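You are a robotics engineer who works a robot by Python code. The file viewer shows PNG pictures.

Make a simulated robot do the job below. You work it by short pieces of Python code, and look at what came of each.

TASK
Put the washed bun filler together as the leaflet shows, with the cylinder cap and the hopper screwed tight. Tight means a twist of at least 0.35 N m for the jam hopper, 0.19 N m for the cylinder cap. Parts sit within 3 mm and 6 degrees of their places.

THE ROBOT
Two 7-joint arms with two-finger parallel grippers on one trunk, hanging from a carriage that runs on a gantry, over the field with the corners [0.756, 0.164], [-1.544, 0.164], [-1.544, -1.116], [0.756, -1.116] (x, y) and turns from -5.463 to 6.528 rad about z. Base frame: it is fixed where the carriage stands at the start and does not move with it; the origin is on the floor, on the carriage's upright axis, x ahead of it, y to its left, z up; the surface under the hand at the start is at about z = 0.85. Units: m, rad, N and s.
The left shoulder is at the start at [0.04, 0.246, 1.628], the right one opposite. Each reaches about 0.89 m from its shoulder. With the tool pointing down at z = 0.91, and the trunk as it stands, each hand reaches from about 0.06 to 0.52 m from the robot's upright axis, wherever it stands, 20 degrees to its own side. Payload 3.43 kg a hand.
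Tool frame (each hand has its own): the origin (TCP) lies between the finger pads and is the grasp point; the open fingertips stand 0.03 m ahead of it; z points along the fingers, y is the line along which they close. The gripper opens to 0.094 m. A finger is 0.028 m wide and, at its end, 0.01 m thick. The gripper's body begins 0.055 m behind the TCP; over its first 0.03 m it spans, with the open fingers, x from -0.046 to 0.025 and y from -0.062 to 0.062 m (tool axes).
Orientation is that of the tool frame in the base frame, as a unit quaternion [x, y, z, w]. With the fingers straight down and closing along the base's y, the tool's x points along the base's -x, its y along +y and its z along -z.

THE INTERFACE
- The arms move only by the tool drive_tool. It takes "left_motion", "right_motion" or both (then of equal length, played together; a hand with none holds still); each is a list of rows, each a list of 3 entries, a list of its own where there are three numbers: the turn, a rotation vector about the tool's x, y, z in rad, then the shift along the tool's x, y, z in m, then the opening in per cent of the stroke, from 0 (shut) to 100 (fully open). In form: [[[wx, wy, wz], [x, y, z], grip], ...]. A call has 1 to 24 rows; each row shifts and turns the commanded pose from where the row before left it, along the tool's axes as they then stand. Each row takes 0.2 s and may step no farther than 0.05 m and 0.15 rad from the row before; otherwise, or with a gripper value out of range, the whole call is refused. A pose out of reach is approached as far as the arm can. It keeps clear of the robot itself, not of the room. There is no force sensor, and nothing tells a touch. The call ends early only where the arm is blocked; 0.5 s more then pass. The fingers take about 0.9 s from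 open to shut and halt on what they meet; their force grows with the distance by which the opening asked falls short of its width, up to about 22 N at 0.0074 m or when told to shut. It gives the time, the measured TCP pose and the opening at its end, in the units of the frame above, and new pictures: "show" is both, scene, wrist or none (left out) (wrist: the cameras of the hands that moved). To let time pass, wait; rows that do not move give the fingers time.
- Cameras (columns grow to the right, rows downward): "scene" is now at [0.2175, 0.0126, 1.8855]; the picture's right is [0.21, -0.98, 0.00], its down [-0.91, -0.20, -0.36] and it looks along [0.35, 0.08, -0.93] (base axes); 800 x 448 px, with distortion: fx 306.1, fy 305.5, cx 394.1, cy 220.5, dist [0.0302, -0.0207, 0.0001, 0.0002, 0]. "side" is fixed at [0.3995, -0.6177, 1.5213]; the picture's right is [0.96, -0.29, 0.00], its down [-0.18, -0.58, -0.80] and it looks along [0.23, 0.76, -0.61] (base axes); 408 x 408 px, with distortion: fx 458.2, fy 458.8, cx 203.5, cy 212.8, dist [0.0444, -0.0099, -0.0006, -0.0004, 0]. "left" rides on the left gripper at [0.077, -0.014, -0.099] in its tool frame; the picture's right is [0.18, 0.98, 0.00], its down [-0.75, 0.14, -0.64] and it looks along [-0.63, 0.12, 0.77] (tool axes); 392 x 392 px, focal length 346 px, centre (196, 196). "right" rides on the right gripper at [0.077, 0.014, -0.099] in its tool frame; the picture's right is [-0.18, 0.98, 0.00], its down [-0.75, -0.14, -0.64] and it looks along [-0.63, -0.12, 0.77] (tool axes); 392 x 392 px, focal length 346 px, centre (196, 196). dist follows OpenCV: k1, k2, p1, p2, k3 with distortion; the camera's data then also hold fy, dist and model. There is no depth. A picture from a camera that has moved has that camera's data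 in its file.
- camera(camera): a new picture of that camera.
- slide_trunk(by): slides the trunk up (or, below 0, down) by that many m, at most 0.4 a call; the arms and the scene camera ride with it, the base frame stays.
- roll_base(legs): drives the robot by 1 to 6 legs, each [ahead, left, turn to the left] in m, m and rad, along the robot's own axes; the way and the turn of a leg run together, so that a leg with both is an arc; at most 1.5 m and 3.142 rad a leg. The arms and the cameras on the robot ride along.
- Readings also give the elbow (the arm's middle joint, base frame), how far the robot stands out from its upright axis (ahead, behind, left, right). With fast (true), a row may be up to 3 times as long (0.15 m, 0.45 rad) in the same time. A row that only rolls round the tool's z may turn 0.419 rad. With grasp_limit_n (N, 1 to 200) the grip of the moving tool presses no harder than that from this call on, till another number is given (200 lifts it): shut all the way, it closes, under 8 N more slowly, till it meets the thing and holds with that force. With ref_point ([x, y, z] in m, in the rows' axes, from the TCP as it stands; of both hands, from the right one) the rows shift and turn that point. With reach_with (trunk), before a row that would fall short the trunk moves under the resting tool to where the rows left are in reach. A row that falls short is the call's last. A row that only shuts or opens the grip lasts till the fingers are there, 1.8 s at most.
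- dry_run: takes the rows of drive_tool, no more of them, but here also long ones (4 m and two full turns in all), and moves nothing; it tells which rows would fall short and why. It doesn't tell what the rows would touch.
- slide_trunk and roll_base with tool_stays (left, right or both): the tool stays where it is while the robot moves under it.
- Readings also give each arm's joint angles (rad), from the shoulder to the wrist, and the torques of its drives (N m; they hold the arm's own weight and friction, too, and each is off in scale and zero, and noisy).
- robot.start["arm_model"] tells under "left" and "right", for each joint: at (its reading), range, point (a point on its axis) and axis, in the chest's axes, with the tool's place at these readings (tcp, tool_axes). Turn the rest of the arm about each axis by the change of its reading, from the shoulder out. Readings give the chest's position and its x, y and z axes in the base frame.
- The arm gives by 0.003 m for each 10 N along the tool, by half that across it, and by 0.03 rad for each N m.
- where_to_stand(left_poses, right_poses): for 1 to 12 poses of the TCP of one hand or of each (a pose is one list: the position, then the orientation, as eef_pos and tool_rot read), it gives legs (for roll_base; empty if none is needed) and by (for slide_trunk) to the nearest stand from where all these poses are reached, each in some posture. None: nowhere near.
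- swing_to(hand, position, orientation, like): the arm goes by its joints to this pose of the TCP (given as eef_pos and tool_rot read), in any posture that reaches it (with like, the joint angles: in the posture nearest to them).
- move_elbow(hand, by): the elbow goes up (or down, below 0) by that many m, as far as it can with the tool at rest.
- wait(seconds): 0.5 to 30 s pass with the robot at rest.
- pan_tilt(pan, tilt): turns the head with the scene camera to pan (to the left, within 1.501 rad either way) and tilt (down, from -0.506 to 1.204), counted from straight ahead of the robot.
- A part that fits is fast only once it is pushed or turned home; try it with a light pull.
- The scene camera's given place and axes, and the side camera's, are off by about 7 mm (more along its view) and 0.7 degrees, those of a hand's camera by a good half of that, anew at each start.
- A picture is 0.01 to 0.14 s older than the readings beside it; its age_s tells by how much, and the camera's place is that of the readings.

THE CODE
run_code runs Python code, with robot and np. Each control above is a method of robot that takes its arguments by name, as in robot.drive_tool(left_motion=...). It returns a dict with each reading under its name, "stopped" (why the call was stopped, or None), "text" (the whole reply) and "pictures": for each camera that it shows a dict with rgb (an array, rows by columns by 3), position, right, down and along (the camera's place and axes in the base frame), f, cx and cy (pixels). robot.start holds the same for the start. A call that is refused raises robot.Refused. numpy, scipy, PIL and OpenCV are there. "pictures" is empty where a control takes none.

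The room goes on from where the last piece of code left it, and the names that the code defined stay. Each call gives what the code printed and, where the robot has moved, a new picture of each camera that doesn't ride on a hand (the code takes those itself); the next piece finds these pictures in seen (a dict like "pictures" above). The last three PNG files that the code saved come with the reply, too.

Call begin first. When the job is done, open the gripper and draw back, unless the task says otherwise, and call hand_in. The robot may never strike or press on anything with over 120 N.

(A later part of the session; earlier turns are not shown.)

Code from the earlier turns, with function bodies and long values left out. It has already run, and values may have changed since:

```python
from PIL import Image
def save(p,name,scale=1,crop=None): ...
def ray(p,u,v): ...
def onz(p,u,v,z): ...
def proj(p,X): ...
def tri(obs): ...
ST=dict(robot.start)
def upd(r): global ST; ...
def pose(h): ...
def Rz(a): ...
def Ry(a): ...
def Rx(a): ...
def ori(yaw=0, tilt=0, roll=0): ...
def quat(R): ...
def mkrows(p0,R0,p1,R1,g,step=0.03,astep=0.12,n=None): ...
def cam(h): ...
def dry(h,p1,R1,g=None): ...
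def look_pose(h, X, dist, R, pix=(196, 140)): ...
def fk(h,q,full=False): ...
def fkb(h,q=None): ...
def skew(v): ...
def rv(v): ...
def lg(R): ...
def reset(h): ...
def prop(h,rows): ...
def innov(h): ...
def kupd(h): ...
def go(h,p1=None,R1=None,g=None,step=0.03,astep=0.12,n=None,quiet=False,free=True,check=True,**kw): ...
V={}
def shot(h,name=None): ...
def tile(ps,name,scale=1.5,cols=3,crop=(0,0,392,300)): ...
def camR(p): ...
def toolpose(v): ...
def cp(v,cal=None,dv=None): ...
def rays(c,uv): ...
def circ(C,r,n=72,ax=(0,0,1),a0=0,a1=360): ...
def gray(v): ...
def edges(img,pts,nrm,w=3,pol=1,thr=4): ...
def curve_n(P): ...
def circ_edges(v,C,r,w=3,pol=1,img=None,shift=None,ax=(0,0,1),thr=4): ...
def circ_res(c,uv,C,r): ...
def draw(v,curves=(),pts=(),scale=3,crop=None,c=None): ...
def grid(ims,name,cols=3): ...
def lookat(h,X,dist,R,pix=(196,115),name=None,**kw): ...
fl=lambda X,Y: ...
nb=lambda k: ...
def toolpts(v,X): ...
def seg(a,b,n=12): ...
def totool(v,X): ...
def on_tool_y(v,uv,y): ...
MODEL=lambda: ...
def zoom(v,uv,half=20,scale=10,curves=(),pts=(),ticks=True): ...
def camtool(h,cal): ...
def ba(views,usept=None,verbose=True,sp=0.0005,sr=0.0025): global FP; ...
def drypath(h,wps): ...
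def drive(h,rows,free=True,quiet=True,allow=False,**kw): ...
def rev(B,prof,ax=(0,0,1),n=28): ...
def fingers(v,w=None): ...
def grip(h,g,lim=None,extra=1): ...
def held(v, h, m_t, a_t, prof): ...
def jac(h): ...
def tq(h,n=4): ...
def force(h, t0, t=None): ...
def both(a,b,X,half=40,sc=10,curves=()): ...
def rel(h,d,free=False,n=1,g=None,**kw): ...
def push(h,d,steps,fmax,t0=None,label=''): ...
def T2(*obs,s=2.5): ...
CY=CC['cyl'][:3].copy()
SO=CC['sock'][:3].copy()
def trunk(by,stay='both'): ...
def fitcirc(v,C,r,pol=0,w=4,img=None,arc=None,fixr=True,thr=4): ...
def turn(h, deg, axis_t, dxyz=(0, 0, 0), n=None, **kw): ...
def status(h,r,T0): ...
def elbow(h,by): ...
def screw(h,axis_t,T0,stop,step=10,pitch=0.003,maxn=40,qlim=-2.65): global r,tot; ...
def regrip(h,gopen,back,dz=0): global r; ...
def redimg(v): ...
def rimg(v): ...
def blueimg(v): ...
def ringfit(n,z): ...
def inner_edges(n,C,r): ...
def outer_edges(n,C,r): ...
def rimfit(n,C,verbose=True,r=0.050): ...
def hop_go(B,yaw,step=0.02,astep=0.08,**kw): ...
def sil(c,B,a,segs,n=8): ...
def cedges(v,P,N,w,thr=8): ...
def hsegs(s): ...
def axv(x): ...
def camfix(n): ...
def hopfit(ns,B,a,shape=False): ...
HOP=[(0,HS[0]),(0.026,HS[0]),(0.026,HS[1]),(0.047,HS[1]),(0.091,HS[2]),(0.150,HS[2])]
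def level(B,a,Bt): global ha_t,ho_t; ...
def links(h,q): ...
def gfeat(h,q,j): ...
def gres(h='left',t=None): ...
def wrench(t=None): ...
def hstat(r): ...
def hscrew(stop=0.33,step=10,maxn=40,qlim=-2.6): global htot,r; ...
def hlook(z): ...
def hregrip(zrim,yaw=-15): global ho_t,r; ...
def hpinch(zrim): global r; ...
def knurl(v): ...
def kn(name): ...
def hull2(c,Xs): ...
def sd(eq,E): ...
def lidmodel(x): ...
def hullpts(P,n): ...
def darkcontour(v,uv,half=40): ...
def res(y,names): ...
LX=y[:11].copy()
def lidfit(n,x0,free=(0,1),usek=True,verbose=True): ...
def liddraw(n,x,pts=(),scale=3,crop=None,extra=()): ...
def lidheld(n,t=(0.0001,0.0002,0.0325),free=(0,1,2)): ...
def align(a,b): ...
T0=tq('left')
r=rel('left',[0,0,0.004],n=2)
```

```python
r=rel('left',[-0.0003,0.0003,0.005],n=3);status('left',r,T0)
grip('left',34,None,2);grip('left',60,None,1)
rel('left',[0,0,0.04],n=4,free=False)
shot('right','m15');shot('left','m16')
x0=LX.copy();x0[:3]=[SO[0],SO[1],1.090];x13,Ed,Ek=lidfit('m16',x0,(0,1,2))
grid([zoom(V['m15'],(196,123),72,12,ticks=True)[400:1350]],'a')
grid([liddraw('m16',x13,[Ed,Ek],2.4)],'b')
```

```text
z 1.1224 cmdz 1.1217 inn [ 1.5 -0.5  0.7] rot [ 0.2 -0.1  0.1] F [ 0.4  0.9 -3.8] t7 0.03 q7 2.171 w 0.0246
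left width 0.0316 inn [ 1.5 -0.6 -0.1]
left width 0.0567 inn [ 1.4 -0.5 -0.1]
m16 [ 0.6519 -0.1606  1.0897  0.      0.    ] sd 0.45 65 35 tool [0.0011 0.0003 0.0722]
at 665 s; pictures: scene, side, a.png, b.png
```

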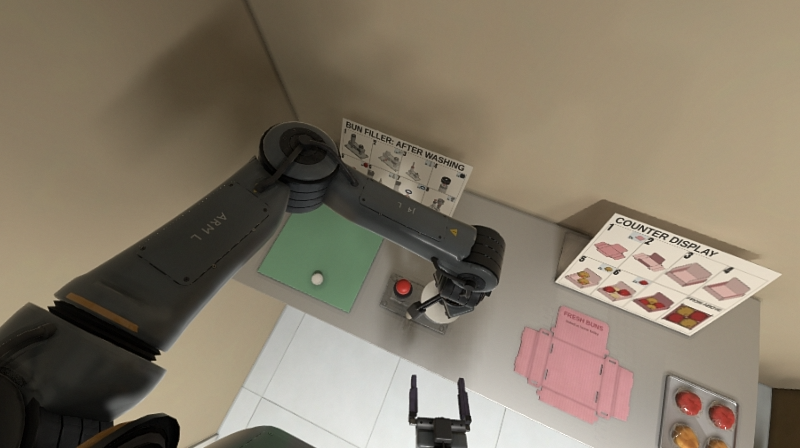

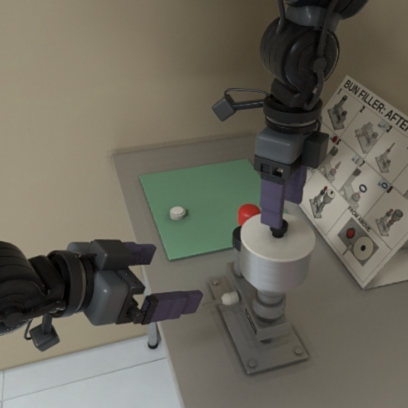

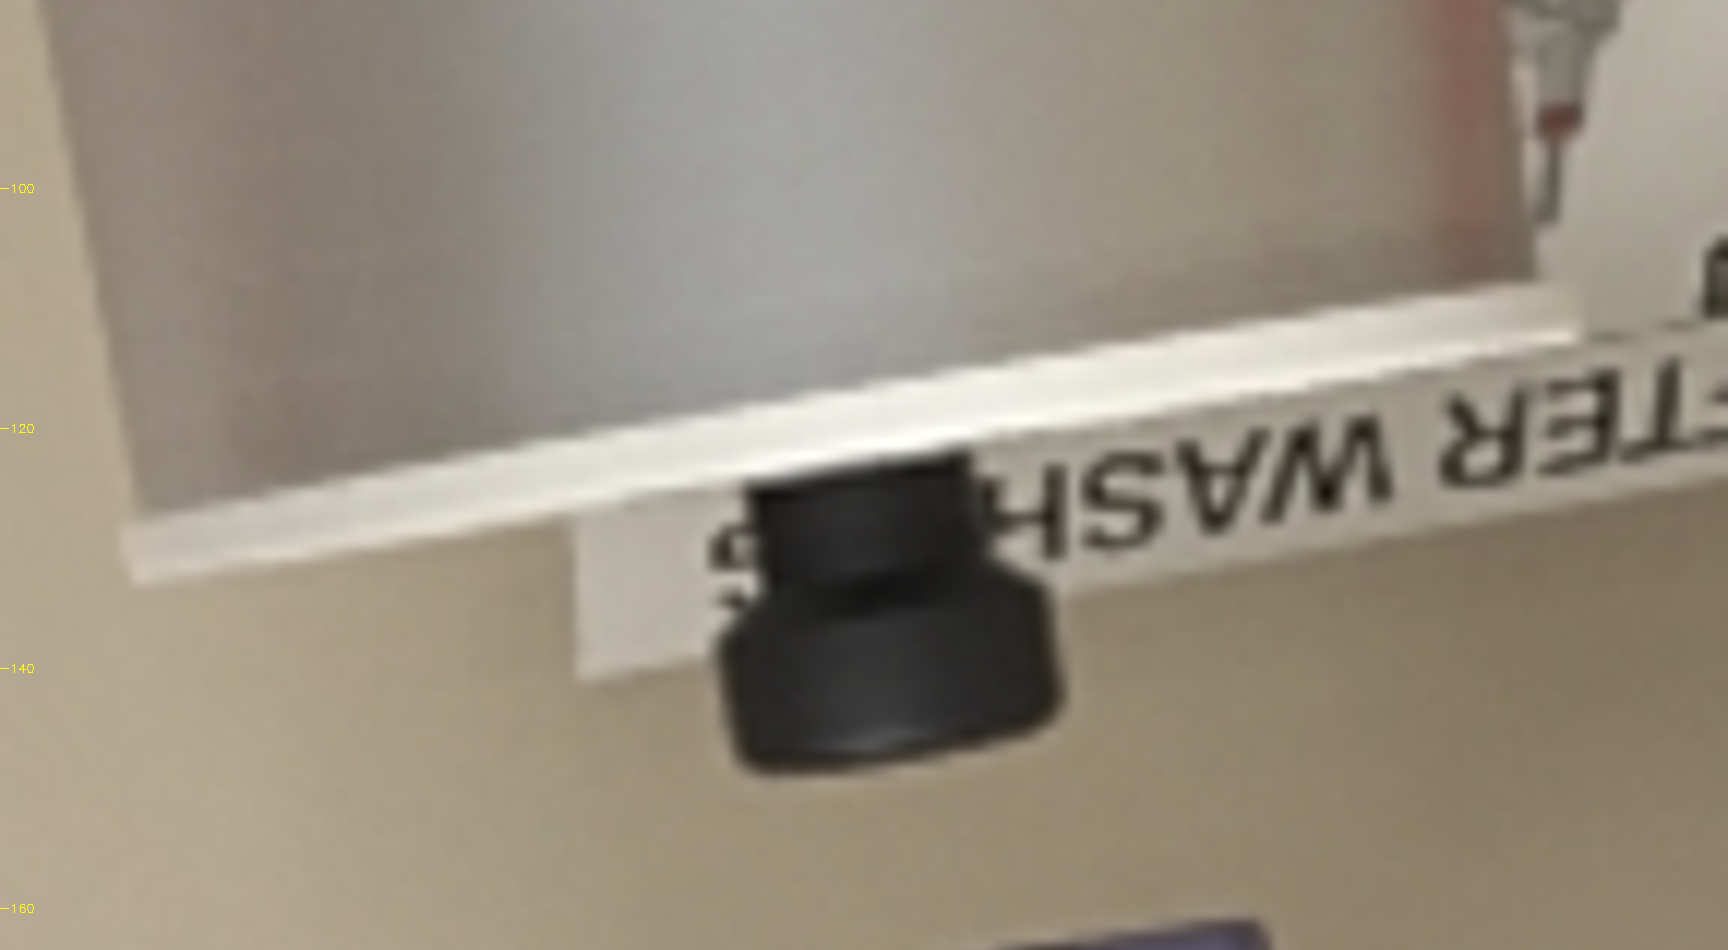

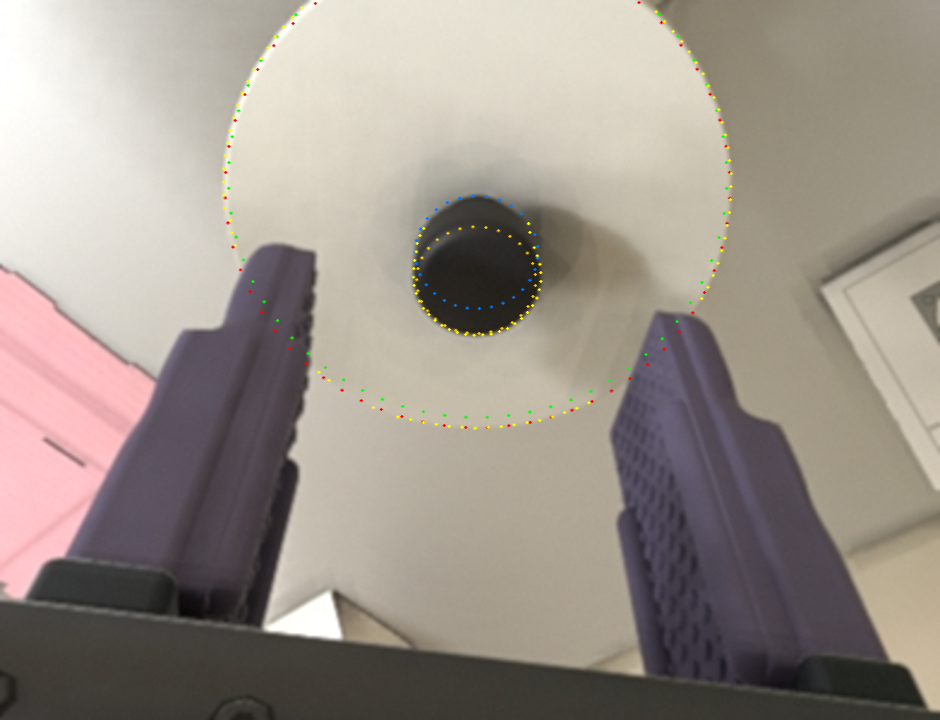

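```python
go('left',[0.651,-0.16,1.21],ori(-50),g=100)
LF=np.array([0.96,0.10,0.99]);Rl=ori(0,35);tl=look_pose('left',LF,0.46,Rl,(196,130));print(tl)
print(drypath('left',[([0.63,0.05,1.21],ori(-25,15),10),(tl,Rl,8)]))
Rr=ori(10,48);tr=look_pose('right',[0.65,-0.11,0.985],0.42,Rr,(196,135));print(tr)
print(drypath('right',[(tr,Rr,8)]))
```

```text
left cmd [ 0.6514 -0.16    1.2106] meas-cmd mm [1.1 0.  1.6] deg [-0.1   0.05 -0.05] w 0.0938 q [1.45, 0.002, -1.915, 1.686, -1.241, -0.157, 2.374] t 666.3
[0.6695 0.072  1.1565]
every row is in reach
[ 0.3669 -0.1342  1.0671]
every row is in reach
at 666 s; pictures: scene, side
```

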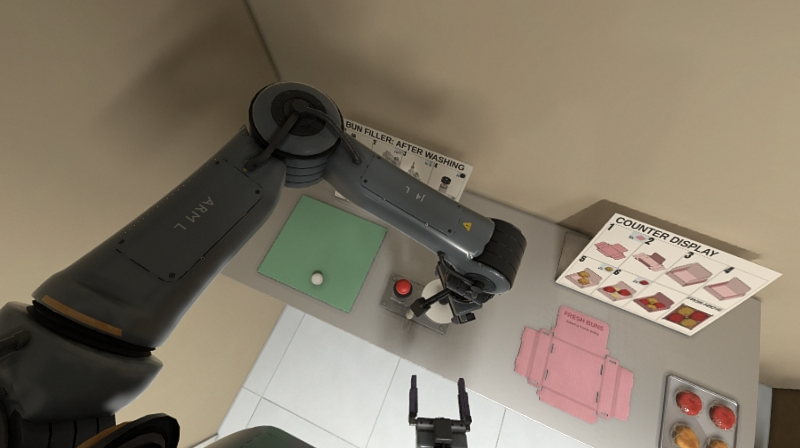

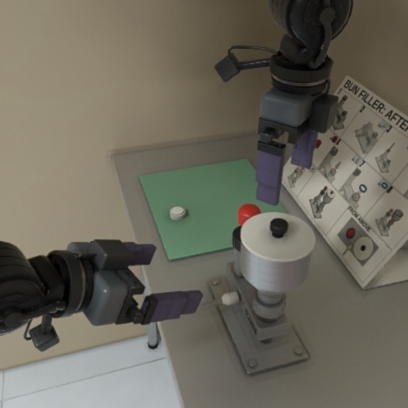

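```python
go('left',[0.63,0.05,1.21],ori(-25,15));go('left',tl,Rl);print(ST['left_elbow'])
go('right',tr,Rr);print(ST['right_elbow'])
shot('left','f1');shot('right','f2')
for n,f in (('f1','a'),('f2','b')):
    Image.fromarray(V[n]['rgb'][:290][::-1,::-1]).resize((392*4,290*4),Image.BICUBIC).save(f+'.png')
```

```text
left cmd [0.63   0.0498 1.2104] meas-cmd mm [ 0.1 -0.5  1.1] deg [-0.04 -0.29  0.08] w 0.0938 q [1.435, 0.759, -2.059, 2.264, -0.984, -0.66, 2.477] t 668.4
left cmd [0.6696 0.0717 1.1565] meas-cmd mm [ 0.3 -0.8 -0. ] deg [ 0.03 -0.02 -0.11] w 0.0938 q [1.288, 0.775, -2.225, 2.157, -0.417, -1.154, 2.41] t 670.1
[0.5859, 0.3565, 1.5301]
right cmd [ 0.3674 -0.1334  1.0665] meas-cmd mm [ 1.3  2.1 -1.1] deg [-0.1  -0.1   0.12] w 0.094 q [-0.972, 0.133, -0.831, 1.765, 0.709, 0.103, -0.143] t 672.0
[0.0711, -0.3785, 1.4115]
at 672 s; pictures: scene, side, a.png, b.png
```

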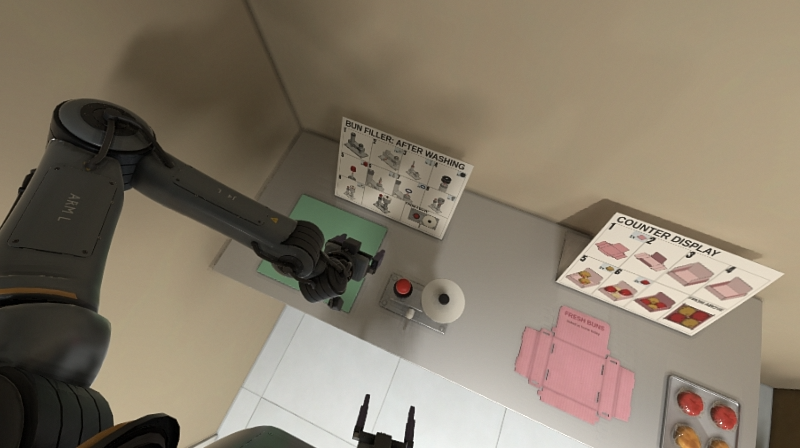

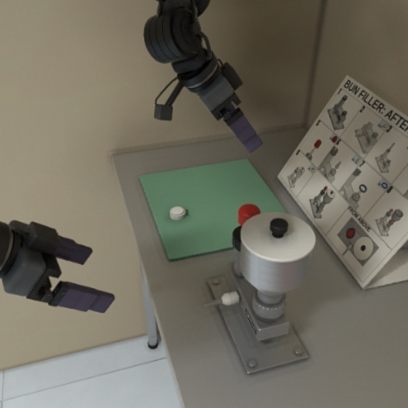

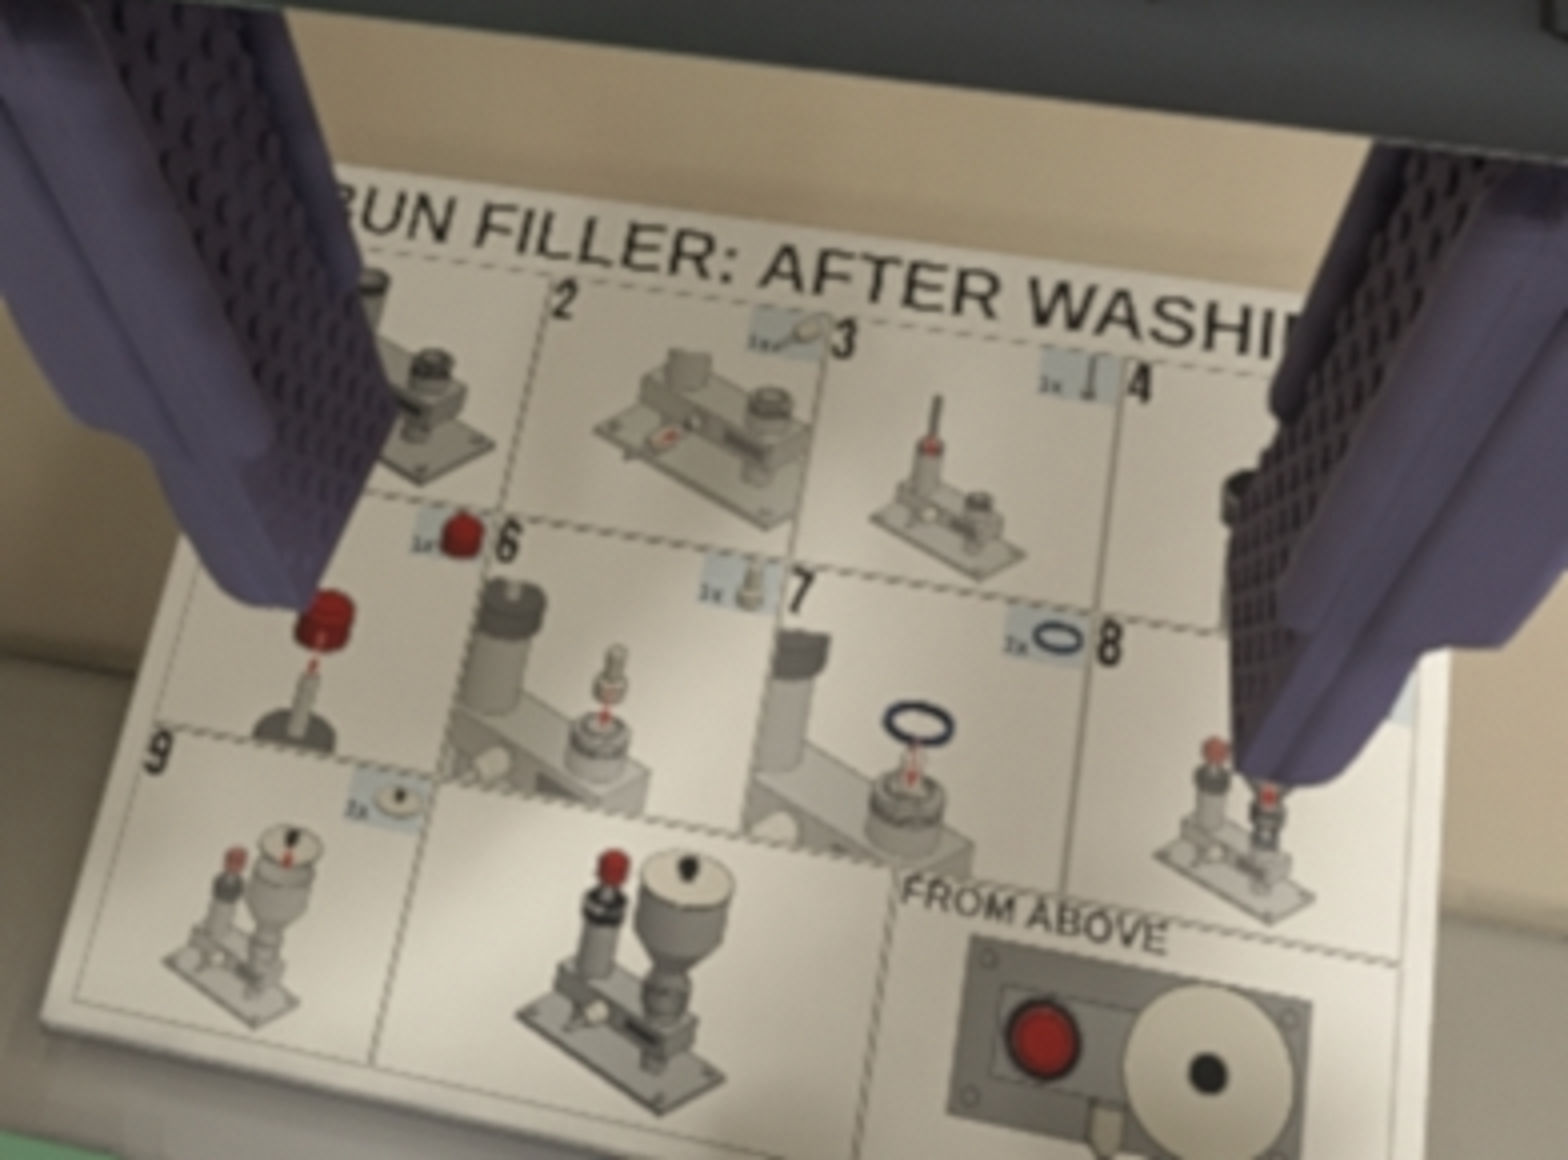

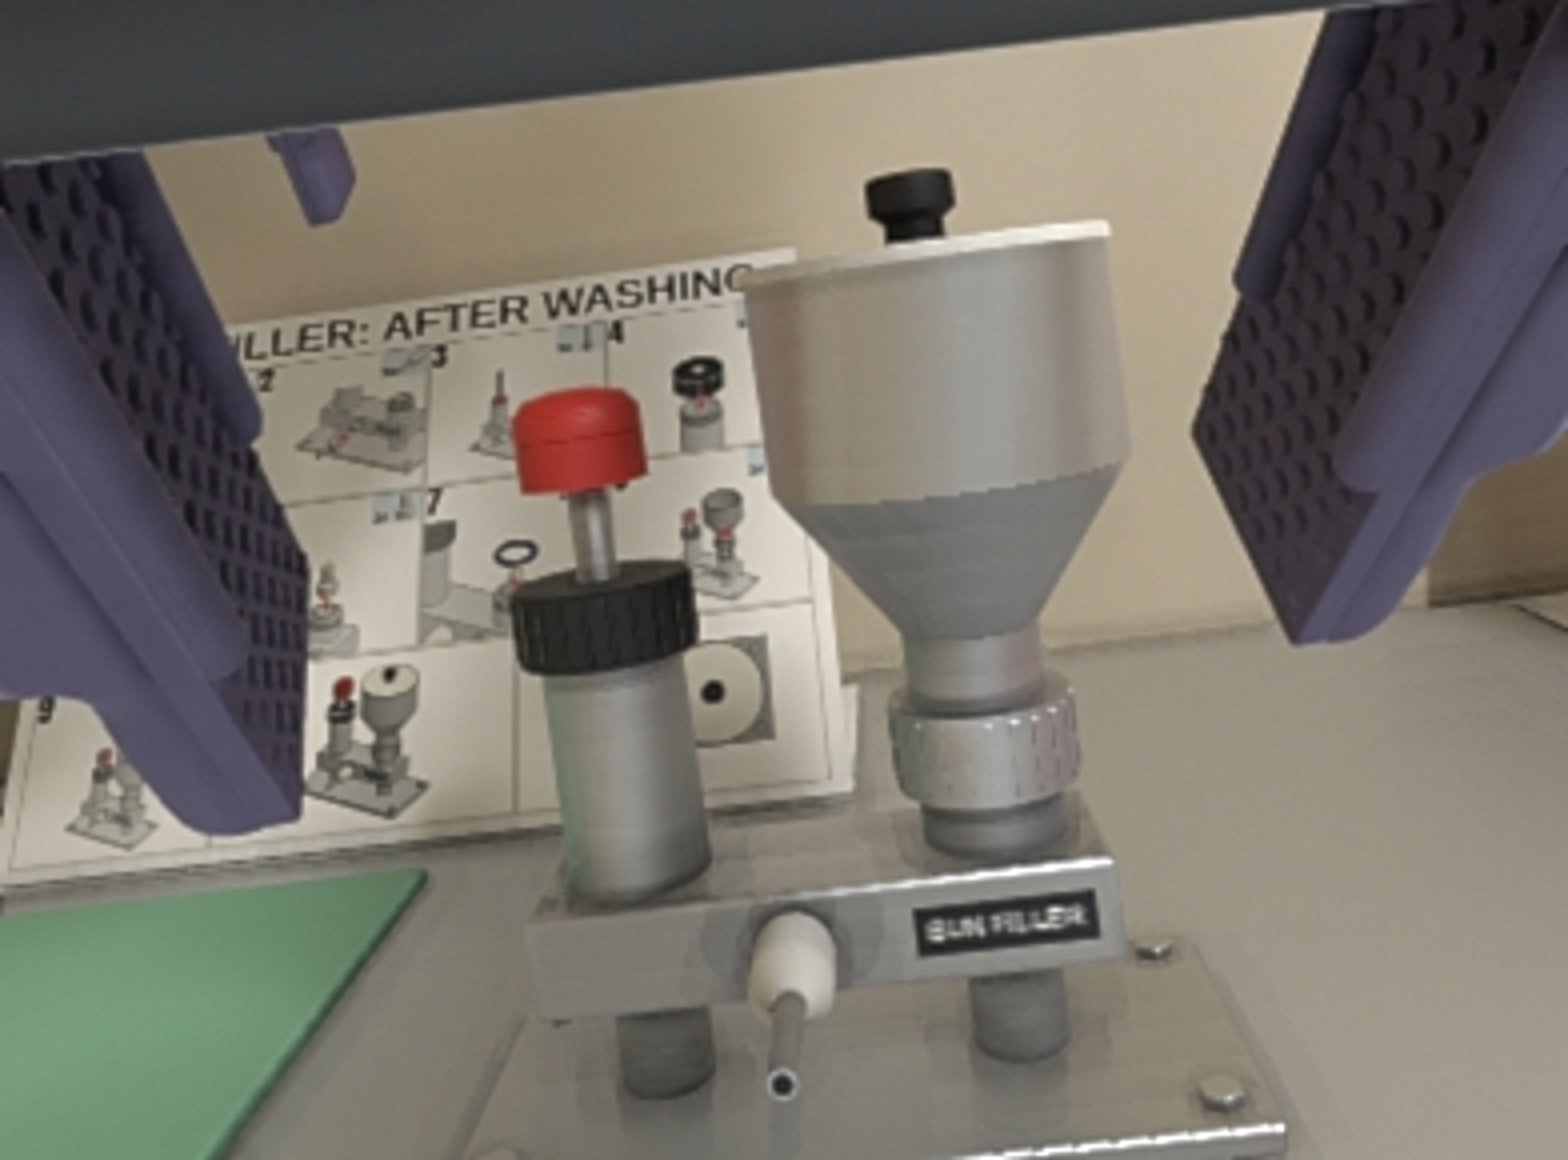

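```python
go('left',[0.52,0.10,1.20],ori(-10,20));print(ST['left_elbow'])
r=upd(robot.wait(seconds=5))
shot('right','f3')
v=V['f3']
im=draw(v,rev([SO[0],SO[1],0.936],HOP)+[circ([SO[0],SO[1],1.090],0.054,40),circ([CY[0],CY[1],1.066],0.012,16)],[],4,(60,20,330,270))
grid([im[::-1,::-1].copy()],'a')
st=robot.start['pictures']
Image.fromarray(st['side']['rgb']).resize((816,816),Image.BICUBIC).save('b.png')
print(ST['left_gripper_width'],ST['right_gripper_width'],pose('left')[0],pose('right')[0])
```

```text
left cmd [0.5203 0.1006 1.1996] meas-cmd mm [ 0.7  1.2 -1. ] deg [ 0.06 -0.01 -0.24] w 0.0938 q [-0.405, 0.688, -0.248, 2.513, -1.466, -1.234, 1.979] t 675.6
[0.2635, 0.3434, 1.361]
0.0938 0.094 [0.5213 0.0995 1.1991] [ 0.3681 -0.1321  1.066 ]
at 681 s; pictures: scene, side, a.png, b.png
```

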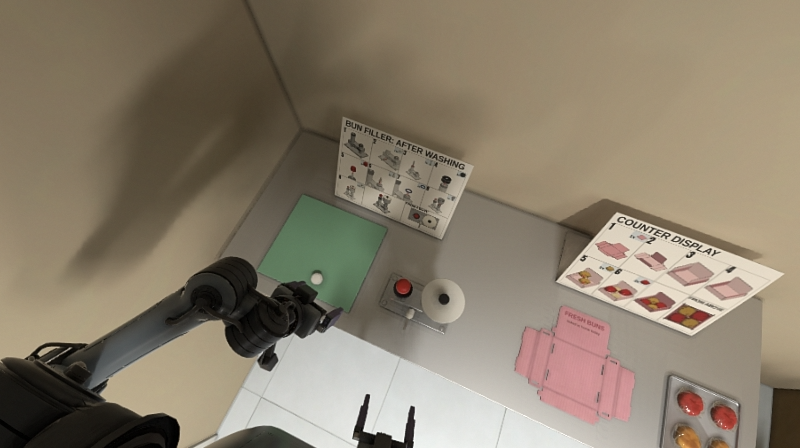

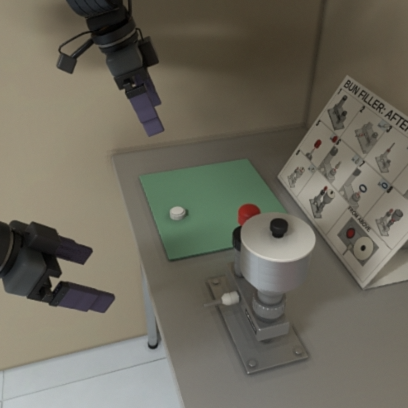

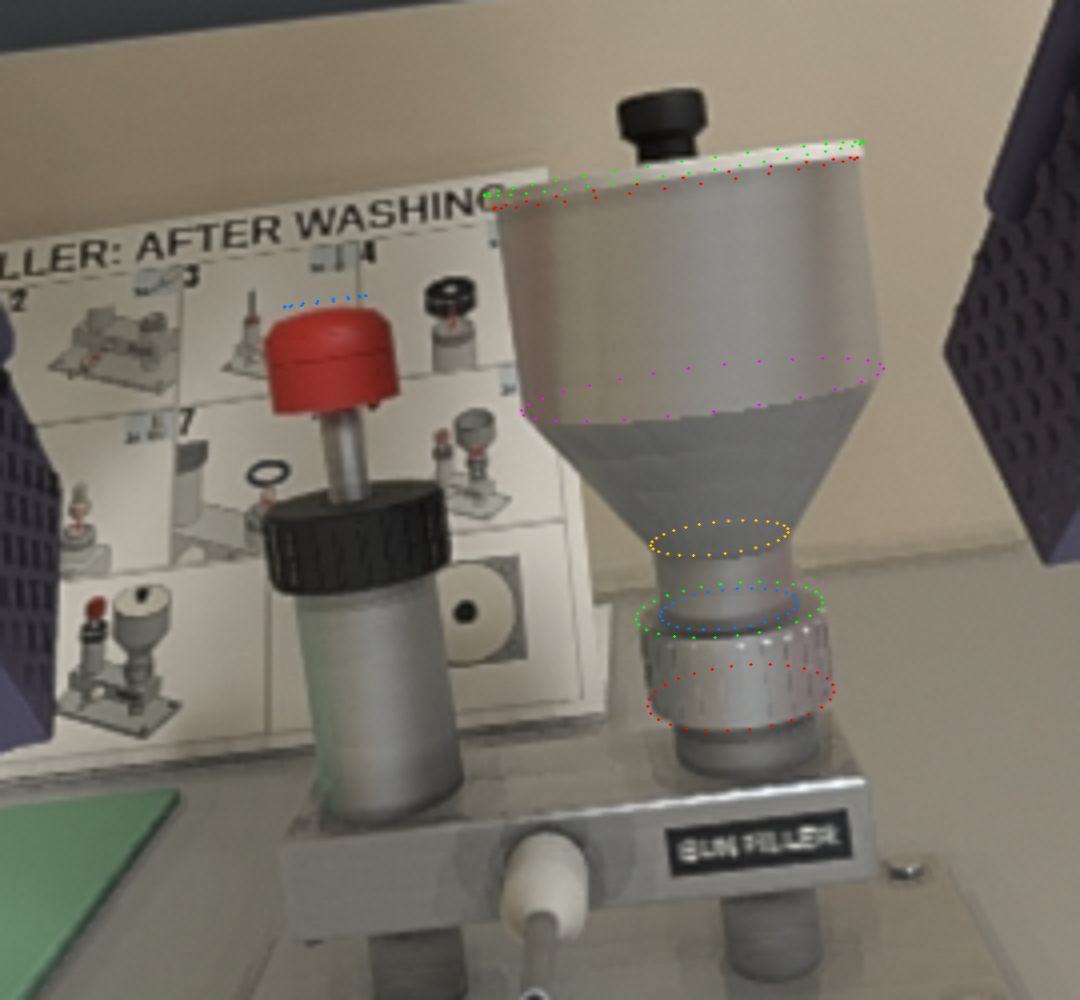

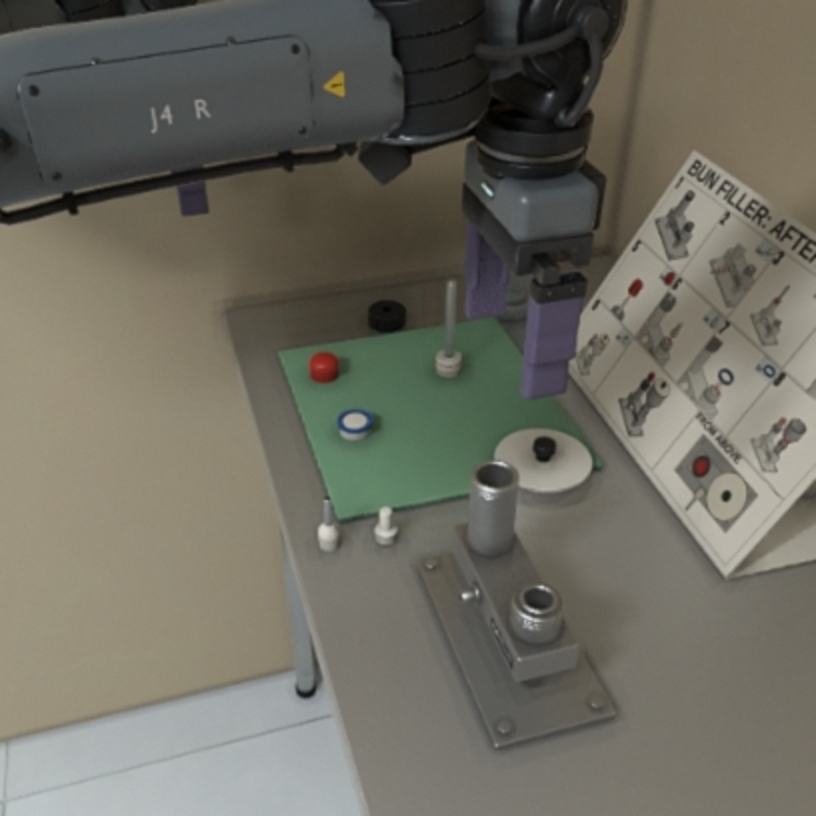

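Request:
hand_in()

```text
Handed in.
```

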